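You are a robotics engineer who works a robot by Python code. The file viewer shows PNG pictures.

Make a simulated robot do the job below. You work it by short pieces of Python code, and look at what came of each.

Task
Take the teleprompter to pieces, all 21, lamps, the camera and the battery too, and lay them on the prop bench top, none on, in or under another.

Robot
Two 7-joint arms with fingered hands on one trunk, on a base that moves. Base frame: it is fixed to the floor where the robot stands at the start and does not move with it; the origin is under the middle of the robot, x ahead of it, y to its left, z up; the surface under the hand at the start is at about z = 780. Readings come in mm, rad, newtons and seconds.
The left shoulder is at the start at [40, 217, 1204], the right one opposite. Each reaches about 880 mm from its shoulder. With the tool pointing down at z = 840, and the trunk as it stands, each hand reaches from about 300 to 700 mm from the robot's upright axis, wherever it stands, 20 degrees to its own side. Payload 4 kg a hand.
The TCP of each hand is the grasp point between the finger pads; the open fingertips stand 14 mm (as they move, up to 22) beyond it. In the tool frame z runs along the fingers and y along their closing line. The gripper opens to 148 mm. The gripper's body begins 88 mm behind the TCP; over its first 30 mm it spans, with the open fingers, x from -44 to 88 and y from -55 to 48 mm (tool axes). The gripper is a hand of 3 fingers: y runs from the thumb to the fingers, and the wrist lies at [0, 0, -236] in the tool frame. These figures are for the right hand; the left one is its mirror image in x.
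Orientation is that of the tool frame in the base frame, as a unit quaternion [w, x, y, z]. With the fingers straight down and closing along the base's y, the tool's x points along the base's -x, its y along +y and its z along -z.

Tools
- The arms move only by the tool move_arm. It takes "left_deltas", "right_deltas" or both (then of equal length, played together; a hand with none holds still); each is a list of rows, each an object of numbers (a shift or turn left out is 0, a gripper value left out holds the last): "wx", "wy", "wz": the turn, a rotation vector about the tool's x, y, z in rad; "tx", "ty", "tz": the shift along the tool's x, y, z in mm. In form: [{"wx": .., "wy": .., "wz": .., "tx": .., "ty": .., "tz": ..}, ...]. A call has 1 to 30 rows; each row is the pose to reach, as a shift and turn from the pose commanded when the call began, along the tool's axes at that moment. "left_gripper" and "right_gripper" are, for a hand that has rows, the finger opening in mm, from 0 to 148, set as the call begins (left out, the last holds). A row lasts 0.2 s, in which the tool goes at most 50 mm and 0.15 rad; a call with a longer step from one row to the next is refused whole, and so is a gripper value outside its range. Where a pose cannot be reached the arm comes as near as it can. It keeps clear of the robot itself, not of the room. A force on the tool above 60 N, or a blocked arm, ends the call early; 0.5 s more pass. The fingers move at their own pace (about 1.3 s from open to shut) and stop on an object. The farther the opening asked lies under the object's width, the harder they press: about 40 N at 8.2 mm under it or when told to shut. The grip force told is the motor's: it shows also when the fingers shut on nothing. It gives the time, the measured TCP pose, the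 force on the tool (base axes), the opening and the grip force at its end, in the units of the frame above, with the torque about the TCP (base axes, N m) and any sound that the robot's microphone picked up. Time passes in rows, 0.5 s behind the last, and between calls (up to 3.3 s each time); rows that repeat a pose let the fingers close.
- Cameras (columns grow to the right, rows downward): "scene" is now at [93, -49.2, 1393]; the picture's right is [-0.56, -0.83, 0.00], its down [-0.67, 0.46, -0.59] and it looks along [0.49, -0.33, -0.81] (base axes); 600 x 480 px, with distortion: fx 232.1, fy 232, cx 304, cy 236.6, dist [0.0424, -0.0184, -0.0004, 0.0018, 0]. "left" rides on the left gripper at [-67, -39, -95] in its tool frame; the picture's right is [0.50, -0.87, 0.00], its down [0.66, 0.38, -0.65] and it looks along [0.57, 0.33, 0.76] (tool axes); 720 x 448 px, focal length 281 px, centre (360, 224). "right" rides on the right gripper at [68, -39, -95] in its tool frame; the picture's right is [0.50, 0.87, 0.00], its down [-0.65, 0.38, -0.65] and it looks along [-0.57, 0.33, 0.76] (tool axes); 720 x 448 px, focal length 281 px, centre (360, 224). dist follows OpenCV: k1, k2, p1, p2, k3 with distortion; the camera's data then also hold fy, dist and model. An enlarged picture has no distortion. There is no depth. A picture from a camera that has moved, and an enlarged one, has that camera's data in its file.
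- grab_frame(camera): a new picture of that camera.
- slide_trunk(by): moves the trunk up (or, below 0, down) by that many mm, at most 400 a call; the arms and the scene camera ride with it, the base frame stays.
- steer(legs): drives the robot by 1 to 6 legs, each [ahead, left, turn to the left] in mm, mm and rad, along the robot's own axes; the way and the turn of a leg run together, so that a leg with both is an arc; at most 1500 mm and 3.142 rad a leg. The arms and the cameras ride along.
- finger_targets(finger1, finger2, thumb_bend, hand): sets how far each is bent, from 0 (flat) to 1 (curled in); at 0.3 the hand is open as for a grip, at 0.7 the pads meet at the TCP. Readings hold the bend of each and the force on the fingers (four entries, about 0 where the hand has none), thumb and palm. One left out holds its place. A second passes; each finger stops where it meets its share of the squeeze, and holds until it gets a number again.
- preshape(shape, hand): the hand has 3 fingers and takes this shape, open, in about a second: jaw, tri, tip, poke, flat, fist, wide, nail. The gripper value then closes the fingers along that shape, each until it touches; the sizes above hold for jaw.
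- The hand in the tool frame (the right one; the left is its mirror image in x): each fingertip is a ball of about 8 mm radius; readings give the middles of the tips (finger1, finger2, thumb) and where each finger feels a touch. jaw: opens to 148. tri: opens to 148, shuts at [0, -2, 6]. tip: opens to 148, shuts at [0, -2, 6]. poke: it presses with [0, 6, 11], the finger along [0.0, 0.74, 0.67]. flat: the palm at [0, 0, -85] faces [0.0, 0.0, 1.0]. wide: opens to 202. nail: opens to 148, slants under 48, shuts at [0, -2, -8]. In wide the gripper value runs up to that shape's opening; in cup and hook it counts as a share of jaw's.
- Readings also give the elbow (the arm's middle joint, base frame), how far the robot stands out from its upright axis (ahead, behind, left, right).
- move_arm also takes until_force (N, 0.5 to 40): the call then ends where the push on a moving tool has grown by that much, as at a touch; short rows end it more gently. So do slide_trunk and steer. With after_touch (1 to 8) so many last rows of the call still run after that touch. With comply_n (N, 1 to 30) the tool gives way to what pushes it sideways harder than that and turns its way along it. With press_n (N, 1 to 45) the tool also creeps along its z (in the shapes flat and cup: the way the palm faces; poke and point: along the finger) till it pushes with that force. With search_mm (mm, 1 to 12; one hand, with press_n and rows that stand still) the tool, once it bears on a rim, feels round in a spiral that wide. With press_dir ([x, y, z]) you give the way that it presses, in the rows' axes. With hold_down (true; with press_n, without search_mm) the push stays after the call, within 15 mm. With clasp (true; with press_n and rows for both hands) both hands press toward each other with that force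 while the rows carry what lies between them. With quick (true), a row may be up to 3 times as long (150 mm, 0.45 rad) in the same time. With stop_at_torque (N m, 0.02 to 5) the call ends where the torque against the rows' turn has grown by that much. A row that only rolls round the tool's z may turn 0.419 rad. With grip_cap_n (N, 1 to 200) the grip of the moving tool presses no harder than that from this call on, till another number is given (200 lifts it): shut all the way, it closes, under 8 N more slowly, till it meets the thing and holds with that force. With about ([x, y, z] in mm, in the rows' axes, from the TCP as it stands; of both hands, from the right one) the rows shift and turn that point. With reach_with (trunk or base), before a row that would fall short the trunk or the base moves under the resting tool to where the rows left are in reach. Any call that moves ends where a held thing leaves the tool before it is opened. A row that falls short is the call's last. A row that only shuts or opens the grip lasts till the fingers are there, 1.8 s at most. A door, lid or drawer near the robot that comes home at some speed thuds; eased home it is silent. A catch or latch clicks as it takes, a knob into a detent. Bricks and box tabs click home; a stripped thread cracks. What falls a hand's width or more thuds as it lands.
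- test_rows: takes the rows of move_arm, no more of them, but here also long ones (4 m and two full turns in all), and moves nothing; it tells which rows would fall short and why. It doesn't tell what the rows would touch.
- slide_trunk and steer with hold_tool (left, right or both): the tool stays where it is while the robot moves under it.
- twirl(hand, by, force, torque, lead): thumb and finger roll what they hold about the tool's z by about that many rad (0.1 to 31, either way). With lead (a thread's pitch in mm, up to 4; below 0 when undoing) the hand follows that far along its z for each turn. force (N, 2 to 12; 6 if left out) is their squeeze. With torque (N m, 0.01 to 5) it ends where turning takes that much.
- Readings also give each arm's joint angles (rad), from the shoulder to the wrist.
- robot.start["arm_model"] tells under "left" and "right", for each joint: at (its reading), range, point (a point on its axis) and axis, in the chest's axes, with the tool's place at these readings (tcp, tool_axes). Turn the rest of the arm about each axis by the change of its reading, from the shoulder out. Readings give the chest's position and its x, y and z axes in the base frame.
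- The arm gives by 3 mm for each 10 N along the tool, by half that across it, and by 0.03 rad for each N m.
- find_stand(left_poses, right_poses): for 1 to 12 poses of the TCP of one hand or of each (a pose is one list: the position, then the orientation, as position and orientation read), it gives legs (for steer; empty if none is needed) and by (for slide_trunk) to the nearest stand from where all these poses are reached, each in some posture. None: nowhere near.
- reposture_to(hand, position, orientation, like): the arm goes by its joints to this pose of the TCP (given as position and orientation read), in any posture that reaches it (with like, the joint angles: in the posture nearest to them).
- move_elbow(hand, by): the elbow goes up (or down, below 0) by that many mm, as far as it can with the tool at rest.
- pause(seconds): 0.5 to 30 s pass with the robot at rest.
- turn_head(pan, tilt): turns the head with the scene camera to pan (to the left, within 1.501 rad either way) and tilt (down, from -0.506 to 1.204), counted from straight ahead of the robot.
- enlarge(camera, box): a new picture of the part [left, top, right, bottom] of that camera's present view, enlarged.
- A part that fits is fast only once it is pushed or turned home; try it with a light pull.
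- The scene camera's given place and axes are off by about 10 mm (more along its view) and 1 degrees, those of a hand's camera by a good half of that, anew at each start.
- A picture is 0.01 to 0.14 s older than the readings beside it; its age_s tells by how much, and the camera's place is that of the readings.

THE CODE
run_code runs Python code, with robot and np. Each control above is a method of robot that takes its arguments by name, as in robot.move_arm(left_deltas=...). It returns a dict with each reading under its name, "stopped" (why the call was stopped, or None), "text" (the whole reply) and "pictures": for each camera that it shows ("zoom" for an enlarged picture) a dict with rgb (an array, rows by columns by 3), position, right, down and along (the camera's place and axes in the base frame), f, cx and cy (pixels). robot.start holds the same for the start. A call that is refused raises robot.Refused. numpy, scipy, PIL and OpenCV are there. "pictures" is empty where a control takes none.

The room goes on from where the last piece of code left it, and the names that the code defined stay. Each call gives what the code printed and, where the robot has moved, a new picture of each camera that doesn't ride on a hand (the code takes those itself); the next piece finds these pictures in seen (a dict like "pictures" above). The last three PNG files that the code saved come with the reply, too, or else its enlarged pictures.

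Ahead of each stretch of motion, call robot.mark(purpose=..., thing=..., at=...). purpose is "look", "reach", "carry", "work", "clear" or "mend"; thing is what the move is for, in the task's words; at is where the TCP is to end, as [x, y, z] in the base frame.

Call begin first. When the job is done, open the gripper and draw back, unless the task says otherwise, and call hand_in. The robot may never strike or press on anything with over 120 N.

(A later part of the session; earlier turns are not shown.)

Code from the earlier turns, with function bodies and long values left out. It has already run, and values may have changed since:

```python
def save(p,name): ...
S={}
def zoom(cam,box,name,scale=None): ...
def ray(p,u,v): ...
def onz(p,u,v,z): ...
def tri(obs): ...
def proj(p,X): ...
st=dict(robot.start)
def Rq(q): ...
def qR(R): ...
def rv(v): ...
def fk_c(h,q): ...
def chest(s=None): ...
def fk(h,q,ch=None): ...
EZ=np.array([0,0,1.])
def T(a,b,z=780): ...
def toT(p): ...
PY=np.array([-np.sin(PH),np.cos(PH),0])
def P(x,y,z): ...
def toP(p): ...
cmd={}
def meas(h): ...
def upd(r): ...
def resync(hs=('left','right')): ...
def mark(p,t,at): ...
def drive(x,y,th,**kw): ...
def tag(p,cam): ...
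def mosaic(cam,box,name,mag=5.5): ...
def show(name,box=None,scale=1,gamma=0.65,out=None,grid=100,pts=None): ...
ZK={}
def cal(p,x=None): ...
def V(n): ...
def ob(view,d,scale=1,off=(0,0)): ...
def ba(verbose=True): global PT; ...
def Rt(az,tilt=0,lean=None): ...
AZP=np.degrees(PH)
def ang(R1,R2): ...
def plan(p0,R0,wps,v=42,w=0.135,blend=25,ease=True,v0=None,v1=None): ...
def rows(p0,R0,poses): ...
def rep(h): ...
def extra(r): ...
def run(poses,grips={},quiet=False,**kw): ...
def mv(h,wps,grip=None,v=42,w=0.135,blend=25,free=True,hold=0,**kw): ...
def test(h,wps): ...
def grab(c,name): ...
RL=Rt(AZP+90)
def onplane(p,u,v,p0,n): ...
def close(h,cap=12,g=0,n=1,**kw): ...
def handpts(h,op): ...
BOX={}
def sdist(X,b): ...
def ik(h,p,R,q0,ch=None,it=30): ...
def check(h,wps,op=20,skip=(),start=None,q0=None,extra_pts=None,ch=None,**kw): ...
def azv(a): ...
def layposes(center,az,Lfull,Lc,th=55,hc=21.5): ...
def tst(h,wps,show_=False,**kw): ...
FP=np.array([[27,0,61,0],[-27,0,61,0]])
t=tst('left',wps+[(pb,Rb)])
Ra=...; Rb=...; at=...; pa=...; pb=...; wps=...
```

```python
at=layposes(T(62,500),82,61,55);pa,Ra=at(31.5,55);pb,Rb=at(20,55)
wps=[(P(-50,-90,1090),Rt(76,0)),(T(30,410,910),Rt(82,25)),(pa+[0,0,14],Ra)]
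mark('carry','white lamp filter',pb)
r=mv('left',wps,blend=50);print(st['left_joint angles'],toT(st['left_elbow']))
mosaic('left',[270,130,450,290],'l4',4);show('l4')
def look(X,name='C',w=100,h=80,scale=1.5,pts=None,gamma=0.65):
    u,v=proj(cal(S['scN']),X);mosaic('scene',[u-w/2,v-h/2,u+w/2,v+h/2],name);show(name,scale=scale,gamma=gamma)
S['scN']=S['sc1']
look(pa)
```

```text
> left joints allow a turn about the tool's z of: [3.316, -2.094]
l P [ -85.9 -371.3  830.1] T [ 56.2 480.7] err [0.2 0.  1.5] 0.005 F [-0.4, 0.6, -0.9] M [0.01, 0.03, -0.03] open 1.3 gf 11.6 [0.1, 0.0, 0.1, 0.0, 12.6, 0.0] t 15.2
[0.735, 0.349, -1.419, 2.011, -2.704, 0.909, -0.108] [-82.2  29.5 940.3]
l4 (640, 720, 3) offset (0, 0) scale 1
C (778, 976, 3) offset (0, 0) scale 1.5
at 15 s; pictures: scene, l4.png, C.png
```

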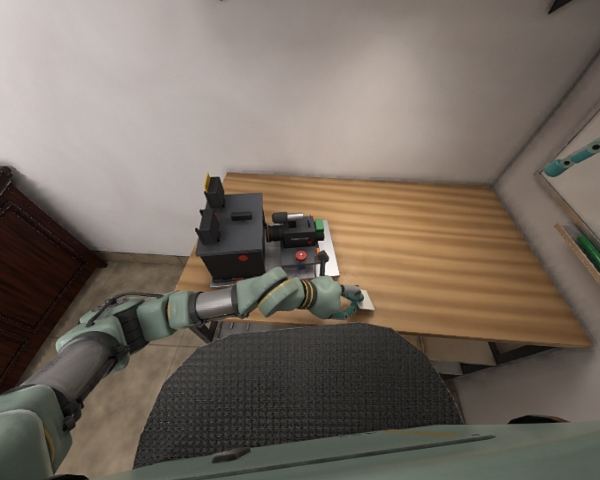

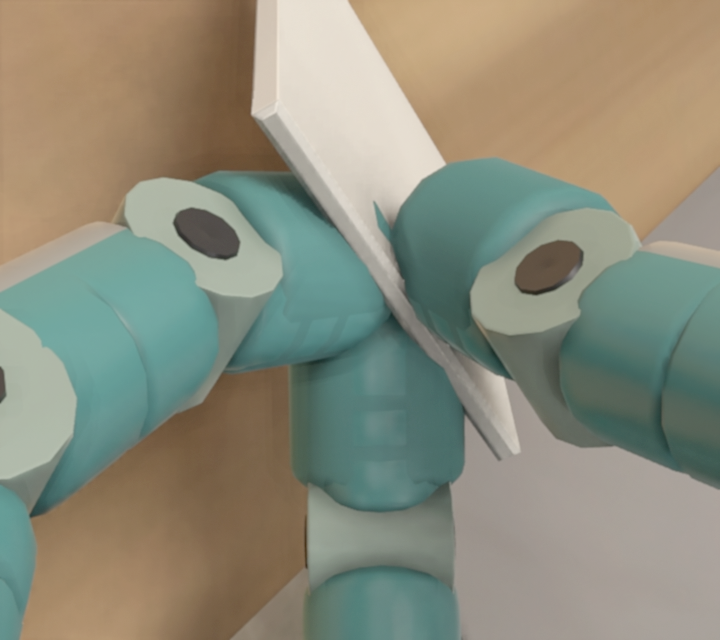

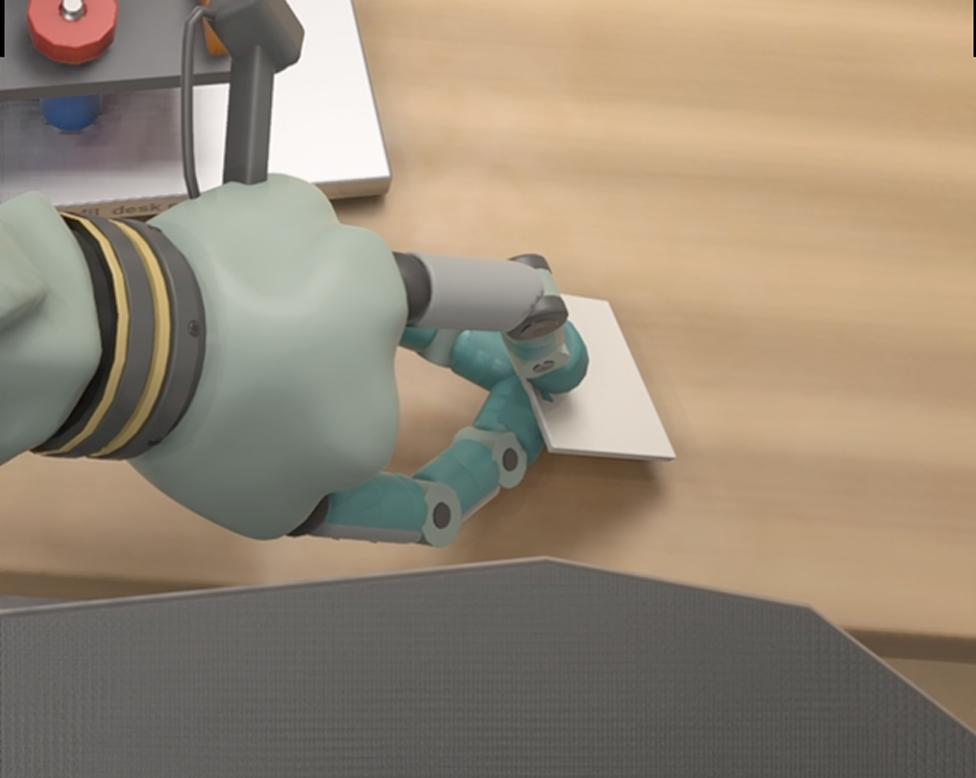

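```python
p,R=meas('left')
for view,uv,x,s in [('C',(549,452),27,1.5),('C',(675,458),27,1.5),('C',(608,301),-27,1.5),('l4',(262,112),-27,1),('l4',(510,452),27,1)]:
    X=onplane(V(view),uv[0]/s,uv[1]/s,p+R[:,0]*x,R[:,0]);print(view,R.T@(X-p),toT(X))
print(st['left_touch'],st['left_fingertips'])
grab('left','l3');show('l3',scale=1.3)
```

```text
C [27.  -1.1  3.4] [ 31.5 492.  829. ]
C [27.  -1.3 64.4] [ 46.4 539.7 794. ]
C [-27.   -2.   63.5] [ 97.9 523.3 795.1]
l4 [-27.   -2.6   6.3] [ 84.  478.9 828.6]
l4 [27.  -3.3  6.3] [ 32.6 495.5 829.2]
[None, None, [-0.1, -4.2, 6.1]] [[-6.3, 5.1, 5.3], [5.5, 5.0, 4.6], [-0.1, -9.1, 6.3]]
l3 (582, 936, 3) offset (0, 0) scale 1.3
at 15 s; pictures: l3.png
```

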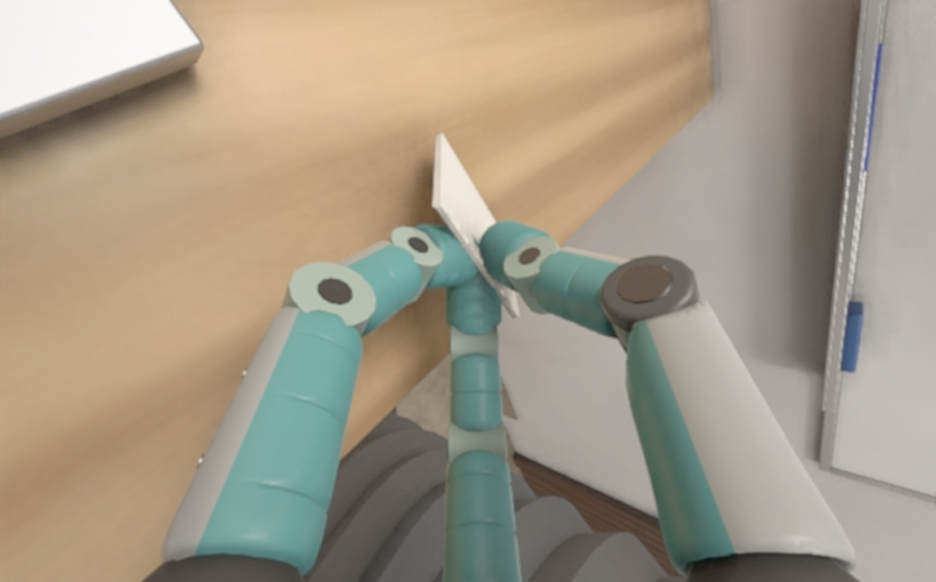

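```python
r=mv('left',[(pa,Ra,14),(pb,Rb,8)],blend=15)
print(st['left_touch'],st['left_fingertips'])
grab('left','l3');show('l3',scale=1.3);look(pb)
```

```text
> left joints allow a turn about the tool's z of: [3.316, -1.92]
l P [ -88.5 -366.4  802.5] T [ 52.8 476.3] err [-1.9 -0.7 -0.6] 0.004 F [-0.6, 0.8, 1.6] M [-0.07, 0.02, 0.0] open 1.6 gf 11.7 [0.0, 14.5, 0.0, 0.0, 15.6, 0.1] t 16.6
[None, [2.9, 2.7, 4.7], [-0.5, -4.5, 7.5]] [[-6.9, 5.3, 5.6], [5.4, 7.2, 4.8], [0.4, -8.2, 4.7]]
l3 (582, 936, 3) offset (0, 0) scale 1.3
C (778, 978, 3) offset (0, 0) scale 1.5
at 17 s; pictures: scene, l3.png, C.png
```

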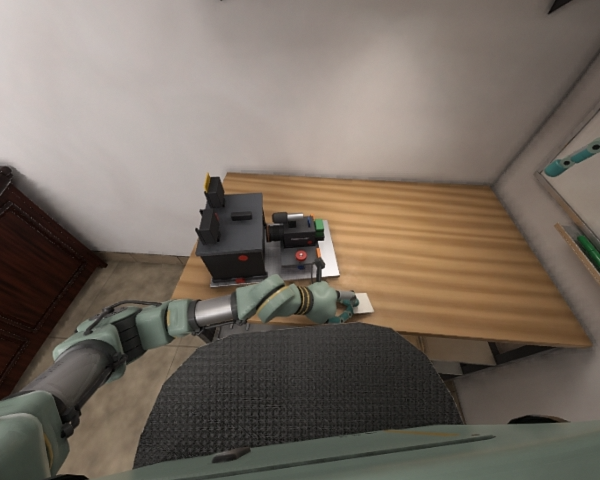

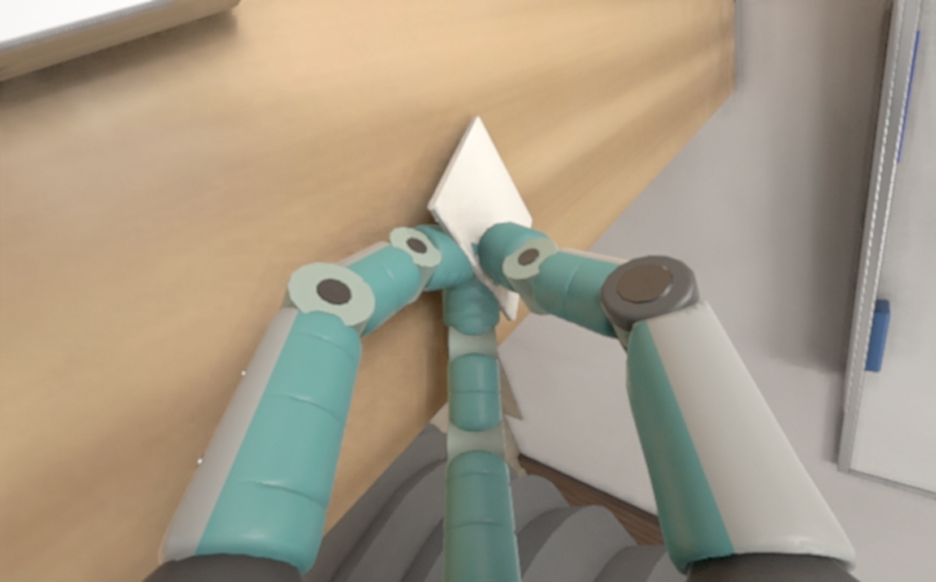

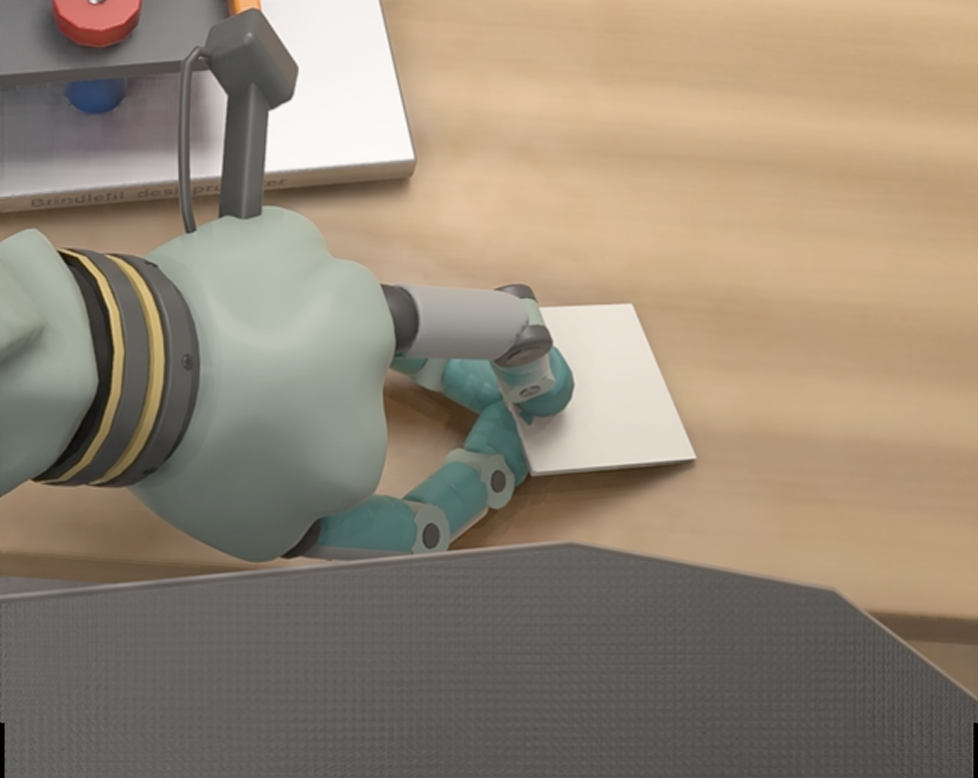

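```python
p,R=meas('left');d=azv(82)
mark('clear','white lamp filter',p+d*30+EZ*50)
r=mv('left',[(p+d*4+EZ*2,R,4),(p+d*22+EZ*5,R,12),(p+d*30+EZ*55,Rt(82,40),30)],grip=26,blend=15)
look(pb)
```

```text
> left joints allow a turn about the tool's z of: [4.014, -3.491]
l P [ -92.5 -333.   860.2] T [ 43.2 444.2] err [0.8 3.5 2.7] 0.007 F [0.1, 0.2, 0.2] M [-0.02, 0.0, 0.0] open 26.8 gf 0.1 [0.1, 0.1, 0.0, 0.0, 0.0, 0.0] t 18.4
C (778, 978, 3) offset (0, 0) scale 1.5
at 18 s; pictures: scene, C.png
```

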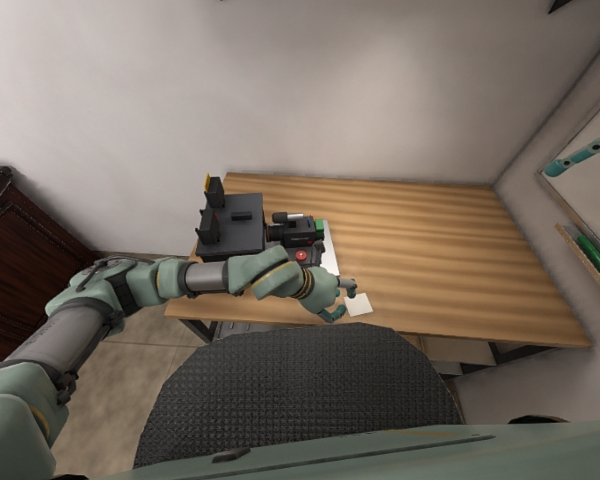

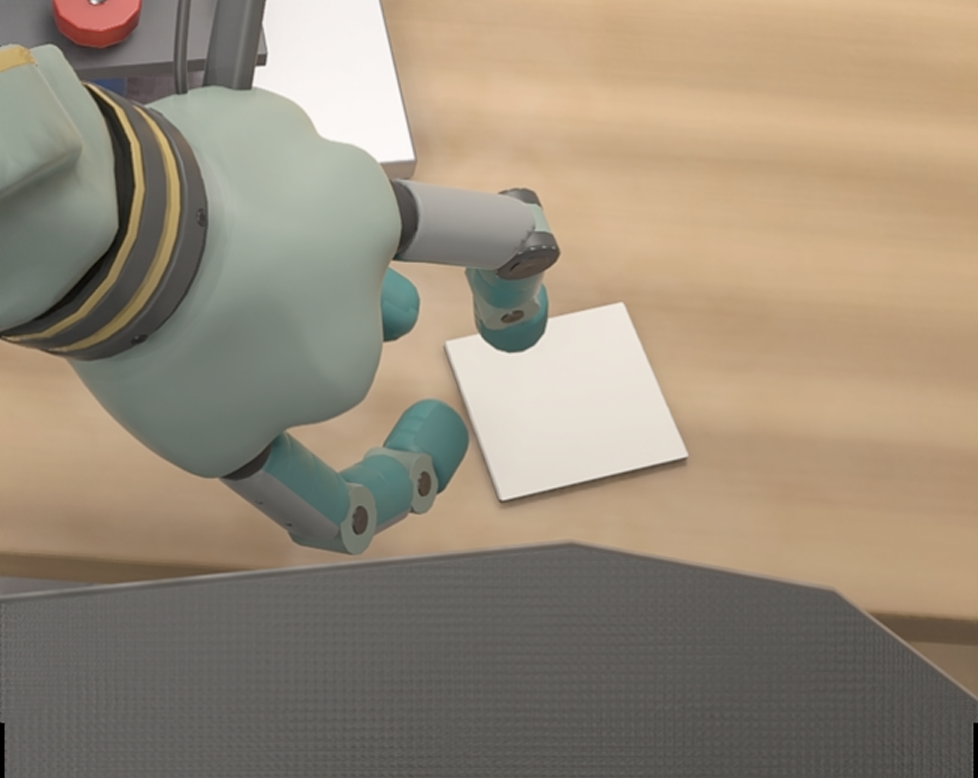

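```python
print([toT(onz(V('C'),u/1.5,v/1.5,782)) for u,v in [(445,343),(622,303),(688,456),(503,499)]])
def go(h,wps,grip=None,op=None,skip=(),xp=None,minclear=None,**kw):
    pk={k:kw[k] for k in ('v','w','blend') if k in kw}
    check(h,wps,op=op if op is not None else (grip if grip is not None else st[h+'_opening']),skip=skip,extra_pts=xp,**pk)
    t=tst(h,wps,**pk)
    if not t.startswith('every'): print('NOT MOVED:',t);raise SystemExit
    r=mv(h,wps,grip=grip,**kw);print('  q',st[h+'_joint angles'],'elbowT',toT(st[h+'_elbow']));return r
yf=(PT['yel_f']+PT['yel_n'])/2
BOX['lampw']=('P',[18,-60,939],[81,-26,1008])
wps=[(T(30,400,940),Rt(80,18)),(P(-20,-130,1070),Rt(76,0)),(P(110,-60,1075),RL),(yf+2*PY+[0,0,36],RL)]
check('left',wps,op=24,blend=50);print(tst('left',wps,blend=50))
```

```text
[array([ 78.6, 462.4, 782. ]), array([ 97.3, 522.4, 782. ]), array([ 46.2, 538.7, 782. ]), array([ 28. , 478.8, 782. ])]
16 rows; ik err 0.1 q [1.8, 0.47, -1.7, 1.24, -2.02, 1.98, -1.46] elbowT [  -1.3  -26.9 1275.4]
  lampy 20 row 15 [0.0, -20.0, 6.0]
every row is in reach
at 18 s; pictures: scene
```

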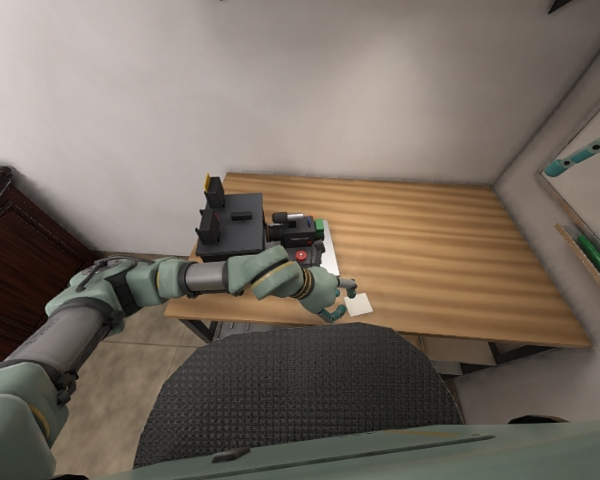

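```python
mark('reach','yellow lamp filter',yf+2*PY)
r=mv('left',wps,grip=24,blend=50)
mosaic('left',[280,0,545,230],'l5',4);show('l5',pts=[PT['yel_f'],PT['yel_n'],PT['lampw_fr']])
```

```text
> left joints allow a turn about the tool's z of: [1.571, -4.887]
l P [ 166.4  -34.  1058.3] T [247.9 105.6] err [ 1.1 -3.3  0.1] 0.005 F [-0.5, 0.9, -0.3] M [-0.01, -0.01, -0.02] open 23.0 gf 0.1 [0.1, 0.0, 0.0, 0.0, 0.1, 0.0] t 22.2
l5 (920, 1060, 3) offset (0, 0) scale 1
at 22 s; pictures: scene, l5.png
```

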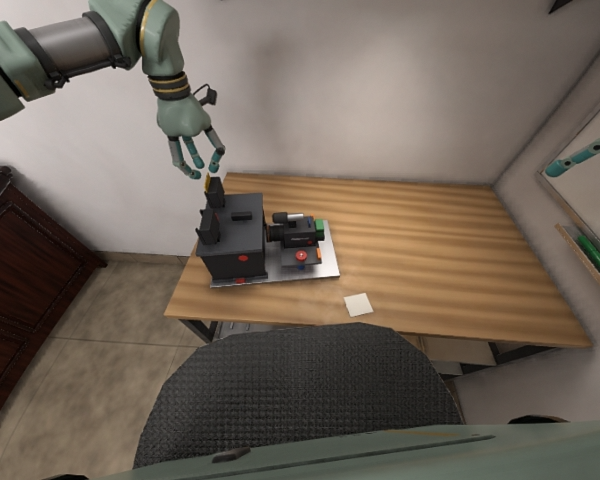

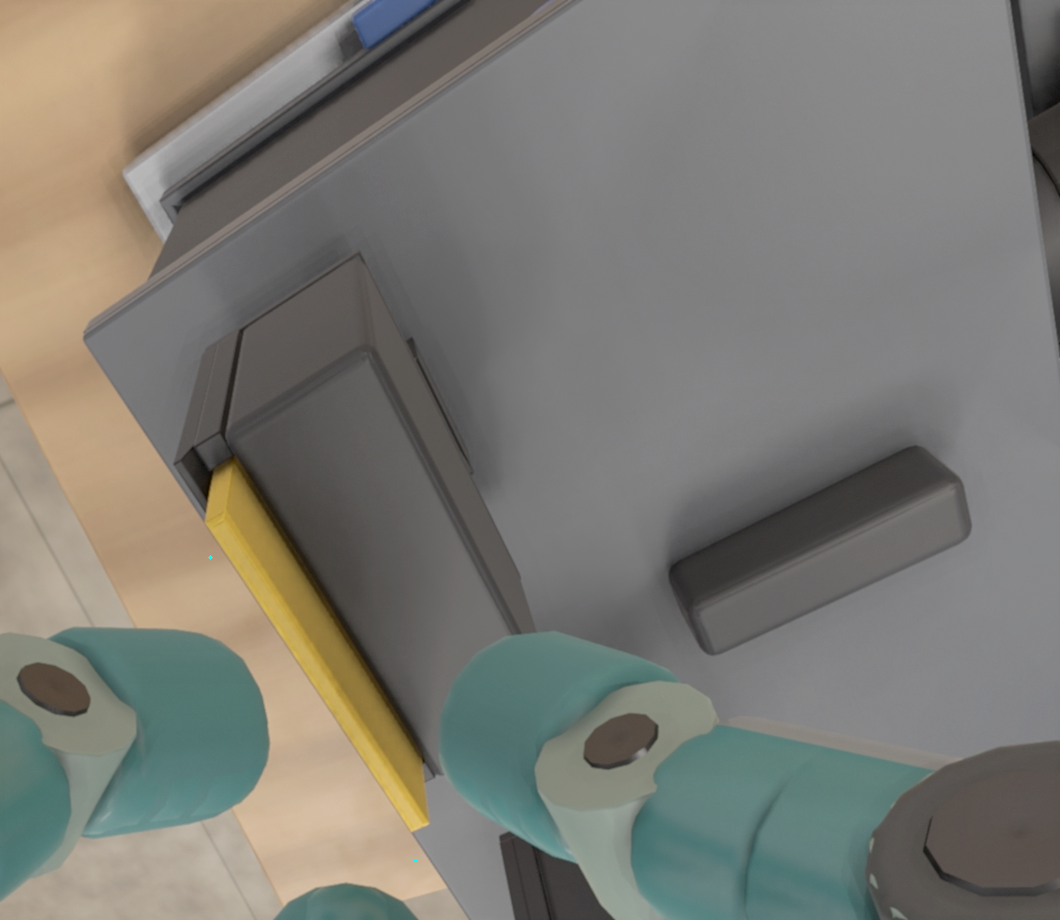

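```python
_show=show
def show(name,box=None,scale=1,gamma=0.65,out=None,pts=None):
    S['_t']=cal(S[name]);_show('_t',box,scale,gamma,out or name,pts=pts)
ob('l5',dict(yel_f=(215,521),yel_n=(420,827),roof_fl=(85,338),pl_fl=(124,172),lampy_fr=(368,354),h_fr=(958,482),h_nl=(711,652)))
ob('A',dict(lampy_fr=(324,72),h_fr=(498,262),h_nl=(390,284)))
ob('s2',dict(roof_fl=(307,250),lampy_fr=(411,83),h_fr=(699,306),h_nl=(566,358)),2)
ba()
yf=(PT['yel_f']+PT['yel_n'])/2;print(toP(yf))
```

```text
scene [-16.1  -0.7  11.6] [-0.45, 0.98, -0.54]
left [-1.2  1.5  1.6] [-0.59, -0.41, 0.09]
right [ 2.4 -0.1 -1.5] [-0.02, -0.07, 0.64]
rms 0.82 [(np.float64(3.4), 'bat_nr', 'r0'), (np.float64(2.2), 'roof_fr', 'r0'), (np.float64(2.2), 'wh_n', 'B'), (np.float64(1.9), 'bat_nr', 'A')]
pl_nr 3 [  -0.8 -357.8  791.8]
stud_n 4 [  38.2 -249.6  855.2]
bat_nr 3 [  88.2 -318.4  893.9]
sh_nl 3 [  18.7 -195.3  836.7]
sh_nr 3 [  19.1 -304.9  836.4]
dot_cam 3 [  77.1 -277.7  854.5]
roof_nr 5 [   8.3 -154.1  936.2]
roof_fr 3 [ 205.  -153.9  933.5]
bat_fr 3 [ 127.  -317.8  895.6]
cam_nr 2 [  74.1 -290.3  904.4]
pl_nl 4 [ -2.3   2.5 791.8]
roof_nl 6 [  7.9  -5.1 937.7]
yel_f 4 [ 191.8  -31.3 1019.4]
yel_n 3 [ 138.1  -31.7 1020.4]
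wh_f 5 [  75.3  -31.7 1021.5]
wh_n 4 [  21.5  -31.9 1021.6]
t_fl 4 [528.3  13.3 773.6]
dot_wall 4 [  12.3 -104.   898.6]
t_nl 4 [-62.2 113.1 777.9]
pl_fr 2 [ 213.  -356.2  791.2]
lampw_fr 2 [  78.4  -54.4 1005.8]
roof_fl 2 [205.1  -4.7 935.1]
lampy_fr 3 [ 195.2  -54.6 1003.9]
h_fr 3 [ 112.3 -129.1  955. ]
h_nl 3 [101.7 -81.1 955.7]
[ 165.   -31.5 1019.9]
at 22 s; pictures: none, as the robot has not moved
```

```python
g=yf+1.5*PY;g[2]=1021.5
mark('reach','yellow lamp filter',g)
r=mv('left',[(g,RL)],v=22)
r=close('left',12)
mark('carry','yellow lamp filter',T(50,390,803))
p,R=cmd['left']
r=mv('left',[(p+[0,0,12],RL,12),(p+[0,0,64],RL,30)],free=False)
look(p+[0,0,20]);grab('left','l3');show('l3',scale=1.3)
```

```text
> left joints allow a turn about the tool's z of: [1.571, -4.712]
l P [ 165.4  -31.5 1021.2] T [246.5 103.4] err [ 0.  -1.6 -0.3] 0.009 F [2.4, -2.0, 6.2] M [-0.16, 0.04, 0.06] open 23.9 gf 0.0 [0.0, 0.0, 0.1, 0.0, 6.6, 0.0] t 23.2
  > left joints allow a turn about the tool's z of: [1.571, -4.712]
l P [ 163.2  -30.9 1022.6] T [244.3 103.1] err [-1.9 -0.4  1.1] 0.008 F [-2.0, 0.0, 7.4] M [-0.11, 0.02, 0.0] open 3.8 gf 12.5 [8.2, 11.6, 0.1, 0.0, 17.9, 0.1] t 25.1
  tips [[-7.5, 6.4, 4.0], [3.7, 6.3, 5.5], [-0.3, -8.3, 5.6]] [0.7, 0.71, 0.69]
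  > left joints allow a turn about the tool's z of: [1.571, -4.887]
l P [ 165.8  -29.7 1085.1] T [246.6 101.6] err [ 0.9  0.  -0.4] 0.004 F [0.5, 0.4, -0.6] M [0.0, 0.02, 0.04] open 3.8 gf 12.0 [0.0, 12.6, 0.1, 0.1, 12.1, 0.0] t 26.7
_t (776, 974, 3) offset (0, 0) scale 1.5
_t (582, 936, 3) offset (0, 0) scale 1.3
at 27 s; pictures: scene, C.png, l3.png
```

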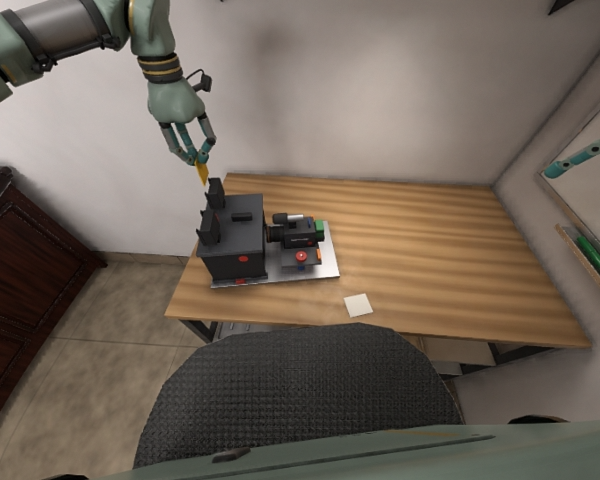

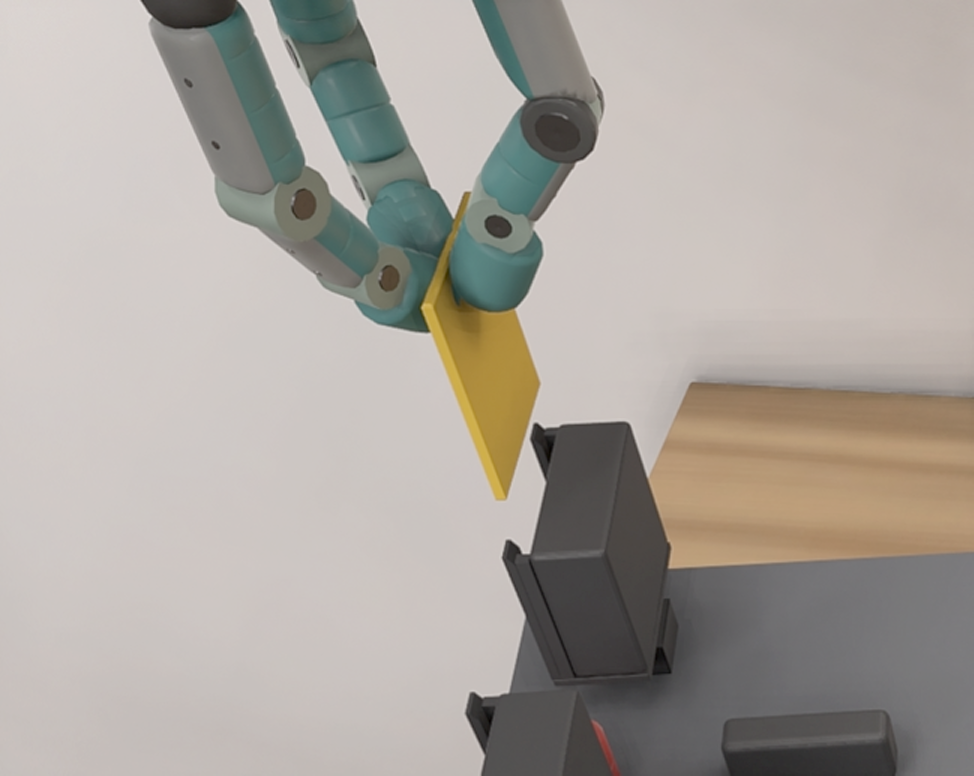

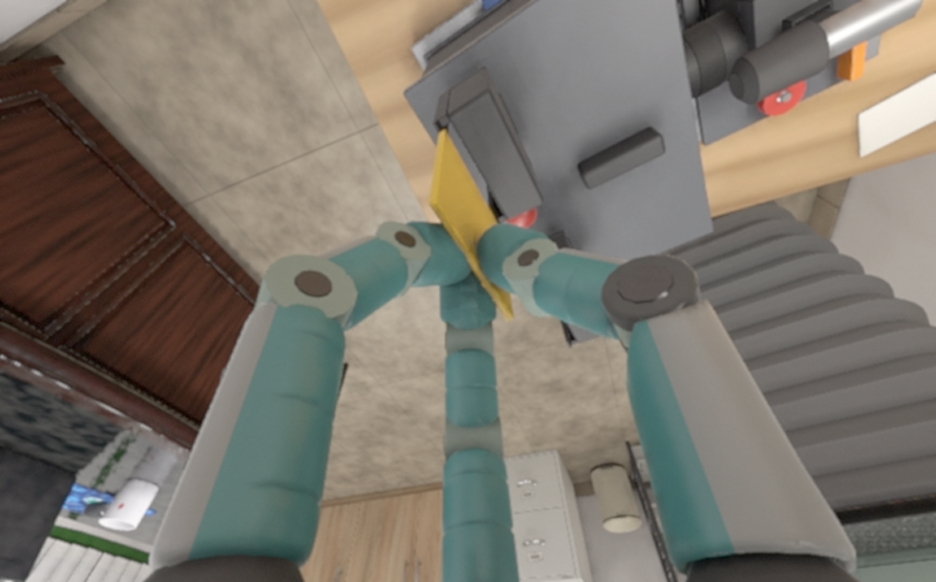

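```python
ZK.update(t_nl=780,t_fl=780,lampy_fr=1008,lampw_fr=1008);TZ=780.
BOX['table']=('T',[0,0,740],[612,1075,TZ]);BOX['lampw']=('P',[18,-60,939],[81,-26,1010]);BOX['lampy']=('P',[133,-60,939],[196,-26,1010])
AZ=85
at=layposes(T(62,412),AZ,61,55);pa,Ra=at(31.5,55);pb,Rb=at(19,55)
wps=[(P(-50,-90,1090),Rt(76,0)),(T(25,330,910),Rt(AZ,25)),(pa+[0,0,14],Ra)]
mark('carry','yellow lamp filter',pb)
check('left',[*wps,(pb,Rb)],op=26,skip=('table',),blend=50)
r=go('left',wps,blend=50,xp=FP)
r=mv('left',[(pa,Ra,14),(pb,Rb,8)],blend=15)
look(pb)
```

```text
18 rows; ik err 0.1 q [0.68, 0.59, -1.4, 2.04, -2.55, 0.71, -0.2] elbowT [-131.4  -46.8  959.2]
  plate 26 row 17 [-48.0, 27.0, -44.0]
17 rows; ik err 0.1 q [0.71, 0.58, -1.38, 2.1, -2.58, 0.8, -0.16] elbowT [-120.7  -45.3  965.6]
  lampy 15 row 0 [27.0, 0.0, 61.0]
  table 15 row 16 [27.0, 0.0, 61.0]
  lampw 16 row 2 [27.0, 0.0, 61.0]
  > left joints allow a turn about the tool's z of: [3.491, -3.491]
l P [ -72.5 -284.7  828. ] T [ 54.8 393.2] err [-0.2  0.1 -1.6] 0.002 F [0.5, 0.9, 0.2] M [-0.01, 0.03, 0.0] open 3.7 gf 12.2 [0.1, 14.1, 0.0, 0.1, 12.5, 0.1] t 30.6
  q [0.698, 0.588, -1.37, 2.108, -2.58, 0.796, -0.175] elbowT [-127.1  -43.7  964.4]
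  > left joints allow a turn about the tool's z of: [3.316, -3.491]
l P [ -74.4 -279.5  803.1] T [ 52.1 388.3] err [-1.2 -0.8 -0. ] 0.005 F [-0.8, -0.7, 0.9] M [-0.1, 0.0, -0.03] open 3.8 gf 12.0 [11.4, 13.5, 0.1, 0.0, 15.1, 0.0] t 31.8
_t (778, 976, 3) offset (0, 0) scale 1.5
at 32 s; pictures: scene, C.png
```

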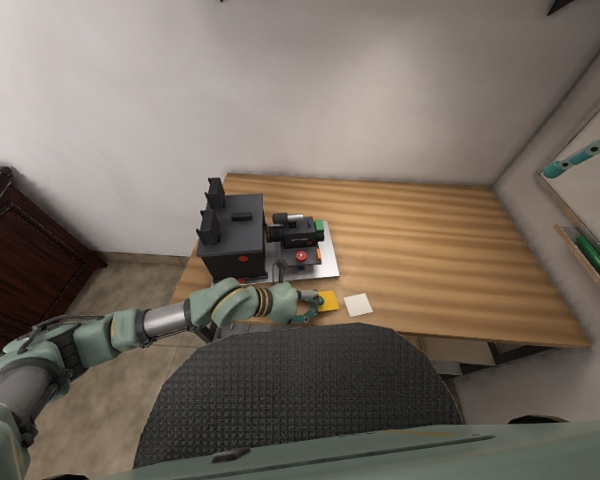

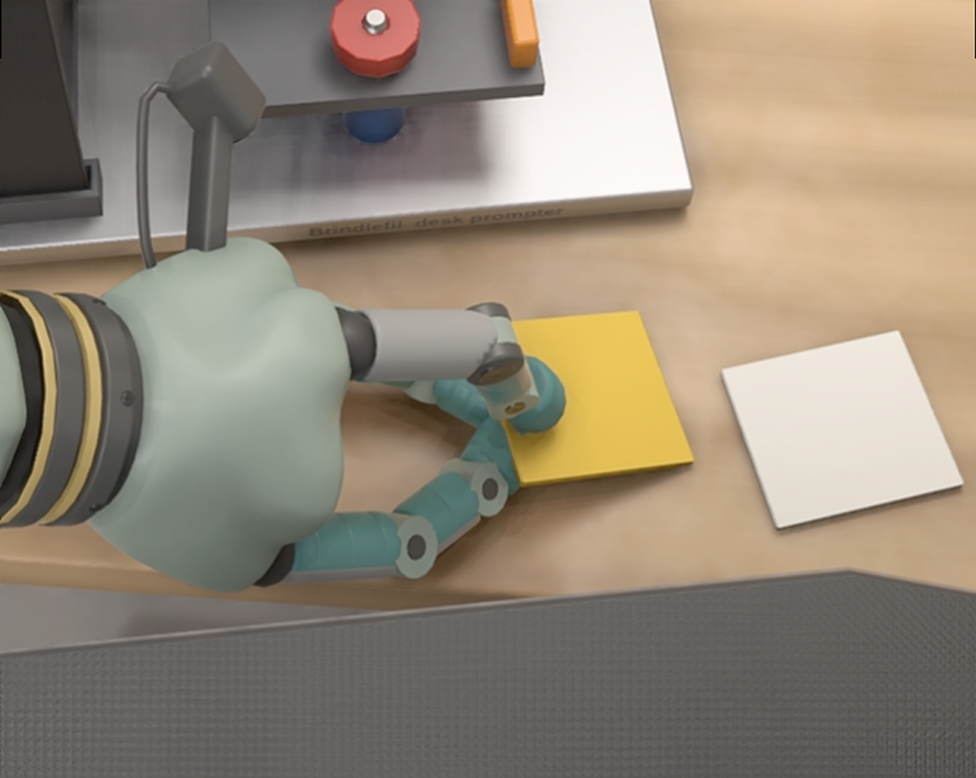

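```python
p,R=meas('left');d=azv(AZ)
mark('clear','yellow lamp filter',p+d*30+EZ*55)
r=mv('left',[(p+d*4+EZ*2,R,4),(p+d*22+EZ*5,R,12),(p+d*30+EZ*55,Rt(AZ,40),30)],grip=28,blend=15)
look(pb)
ob('l2',dict(tally=(158,136)));ob('r0',dict(tally=(864,688)),2)
ba(False);print(toP(PT['tally']))
print('wardrobe',[toT(onz(V('sc1'),u,v,0)) for u,v in [(105,265),(0,410)]])
for k in ['roof_nl','roof_nr','roof_fl','roof_fr','lampw_fr','lampy_fr','h_fr','h_nl','pl_nl','pl_nr','pl_fr','pl_fl','t_nl','t_fl']:
    if k in PT: print(k,toP(PT[k]))
```

```text
> left joints allow a turn about the tool's z of: [3.84, -3.665]
l P [ -79.6 -251.2  856.5] T [ 42.2 361.3] err [-0.1 -1.3 -1.6] 0.002 F [-0.2, -0.1, -0.3] M [-0.02, -0.01, 0.02] open 27.7 gf 0.0 [0.0, 0.1, 0.0, 0.0, 0.0, 0.0] t 34.5
_t (778, 976, 3) offset (0, 0) scale 1.5
scene [-15.9  -0.3  10. ] [-0.23, 0.96, -0.48]
left [-0.9  3.7 -0.6] [-0.45, -0.49, 0.13]
right [ 3.   0.5 -3. ] [-0.21, -0.15, 0.57]
rms 0.83 [(np.float64(3.4), 'bat_nr', 'r0'), (np.float64(2.4), 'roof_fr', 'r0'), (np.float64(2.2), 'wh_n', 'B'), (np.float64(1.9), 'bat_nr', 'A')]
[106.2 -34.9 961. ]
wardrobe [array([  544.9, -1002. ,     0. ]), array([ -260.3, -1053.9,     0. ])]
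roof_nl [  8.3  -5.3 940.4]
roof_nr [   8.5 -154.2  939. ]
roof_fl [205.5  -5.1 938.4]
roof_fr [ 204.9 -154.   937.1]
lampw_fr [  78.4  -54.6 1008.3]
lampy_fr [ 195.3  -54.8 1007.4]
h_fr [ 112.5 -129.2  958. ]
h_nl [102.  -81.2 958.6]
pl_nl [ -1.5   2.3 794.7]
pl_nr [  -0.2 -357.5  795. ]
pl_fr [ 212.9 -356.   795.4]
t_nl [-61.1 113.  780.3]
t_fl [527.   12.4 779.9]
at 35 s; pictures: scene, C.png
```

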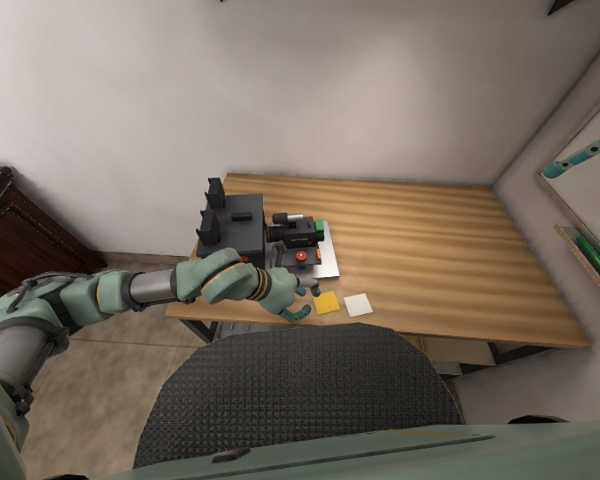

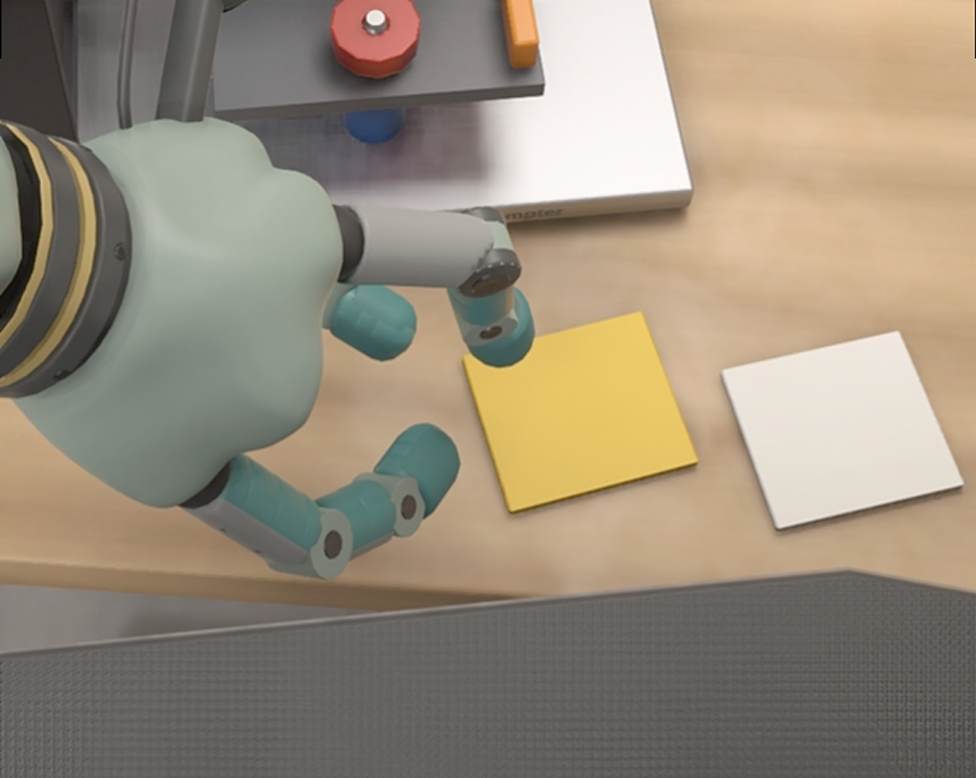

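```python
BOX['hood']=('P',[8,-156,779],[206,-5,940]);BOX['tally']=('P',[95,-46,939],[118,-24,973]);BOX['plate']=('P',[-1,-358,779],[214,2,794])
AL=AZP+90
wps=[(P(-70,-200,930),Rt(80,35)),(P(-50,-10,1020),Rt(AL,40)),(P(30,55,1020),Rt(AL,48)),(P(106.5,55,1010),Rt(AL,55))]
check('left',wps,op=36,blend=50);t=tst('left',wps,blend=50);print(t)
if t.startswith('every'):
    mark('reach','tally lamp',P(106.5,-35,962))
    r=mv('left',wps,grip=36,blend=50);print(st['left_joint angles'])
    grab('left','l6');show('l6',scale=1.5)
    mosaic('left',[170,0,470,250],'l7',3.6);show('l7')
```

```text
14 rows; ik err 0.2 q [1.24, 0.98, -1.2, 1.27, -1.33, 1.66, -1.89] elbowT [-138.2 -155.7 1141.1]
  lampw 17 row 6 [-49.0, 29.0, -44.0]
  hood 24 row 2 [-49.0, 29.0, -44.0]
every row is in reach
  > left joints allow a turn about the tool's z of: [1.047, -5.061]
l P [ 104.7   57.7 1011.6] T [171.6  25.7] err [-1.   3.1  1.6] 0.004 F [0.8, 0.4, -0.2] M [-0.02, -0.01, -0.01] open 35.2 gf 0.1 [0.0, 0.0, 0.1, 0.0, 0.1, 0.1] t 37.9
[1.229, 1.0, -1.18, 1.297, -1.335, 1.658, -1.888]
_t (672, 1080, 3) offset (0, 0) scale 1.5
_t (897, 1080, 3) offset (0, 0) scale 1
at 38 s; pictures: scene, l6.png, l7.png
```

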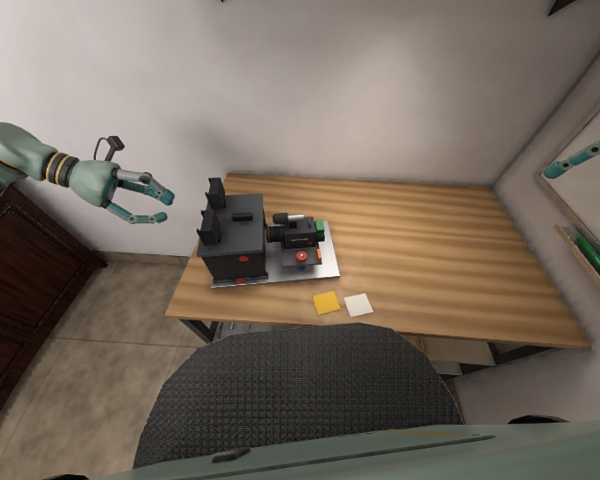

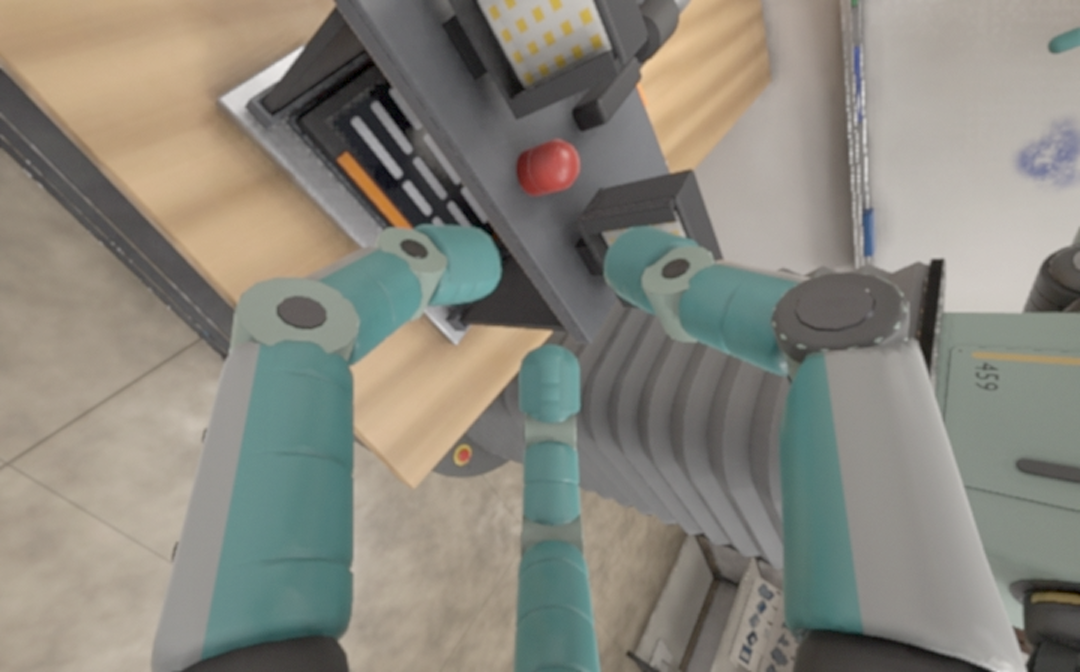

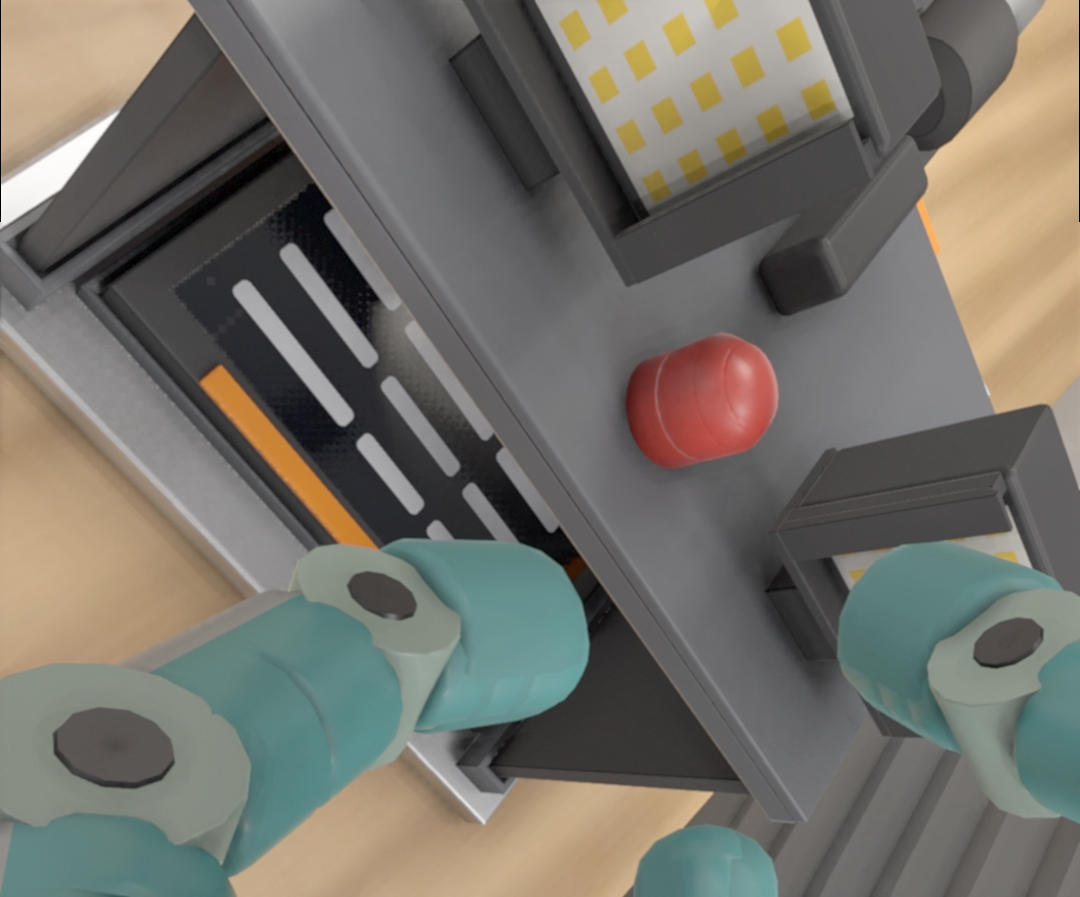

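```python
mosaic('left',[325,70,405,145],'l8',6);show('l8',scale=2)
ob('l7',dict(roof_nl=(806,821),pl_nl=(483,824),h_nl=(824,243),lampw_fr=(1047,406)))
ob('l6',dict(pl_fl=(220,100),t_nl=(415,488)),1.5)
ba(False)
show('r0',(380,290,480,380),8,out='r0z')
```

```text
_t (900, 1442, 3) offset (0, 0) scale 2
scene [-14.9   0.1  13.2] [-0.11, 1.02, -0.55]
left [-0.   0.9  1.5] [-0.31, -0.32, 0.32]
right [ 1.5 -0.4 -1.5] [-0.21, -0.21, 0.51]
rms 1.13 [(np.float64(6.3), 'h_nl', 'l7'), (np.float64(3.4), 'bat_nr', 'r0'), (np.float64(2.5), 'h_nl', 'l5'), (np.float64(2.4), 'roof_fr', 'r0')]
_t (720, 800, 3) offset (380, 290) scale 8
at 38 s; pictures: l8.png, r0z.png
```

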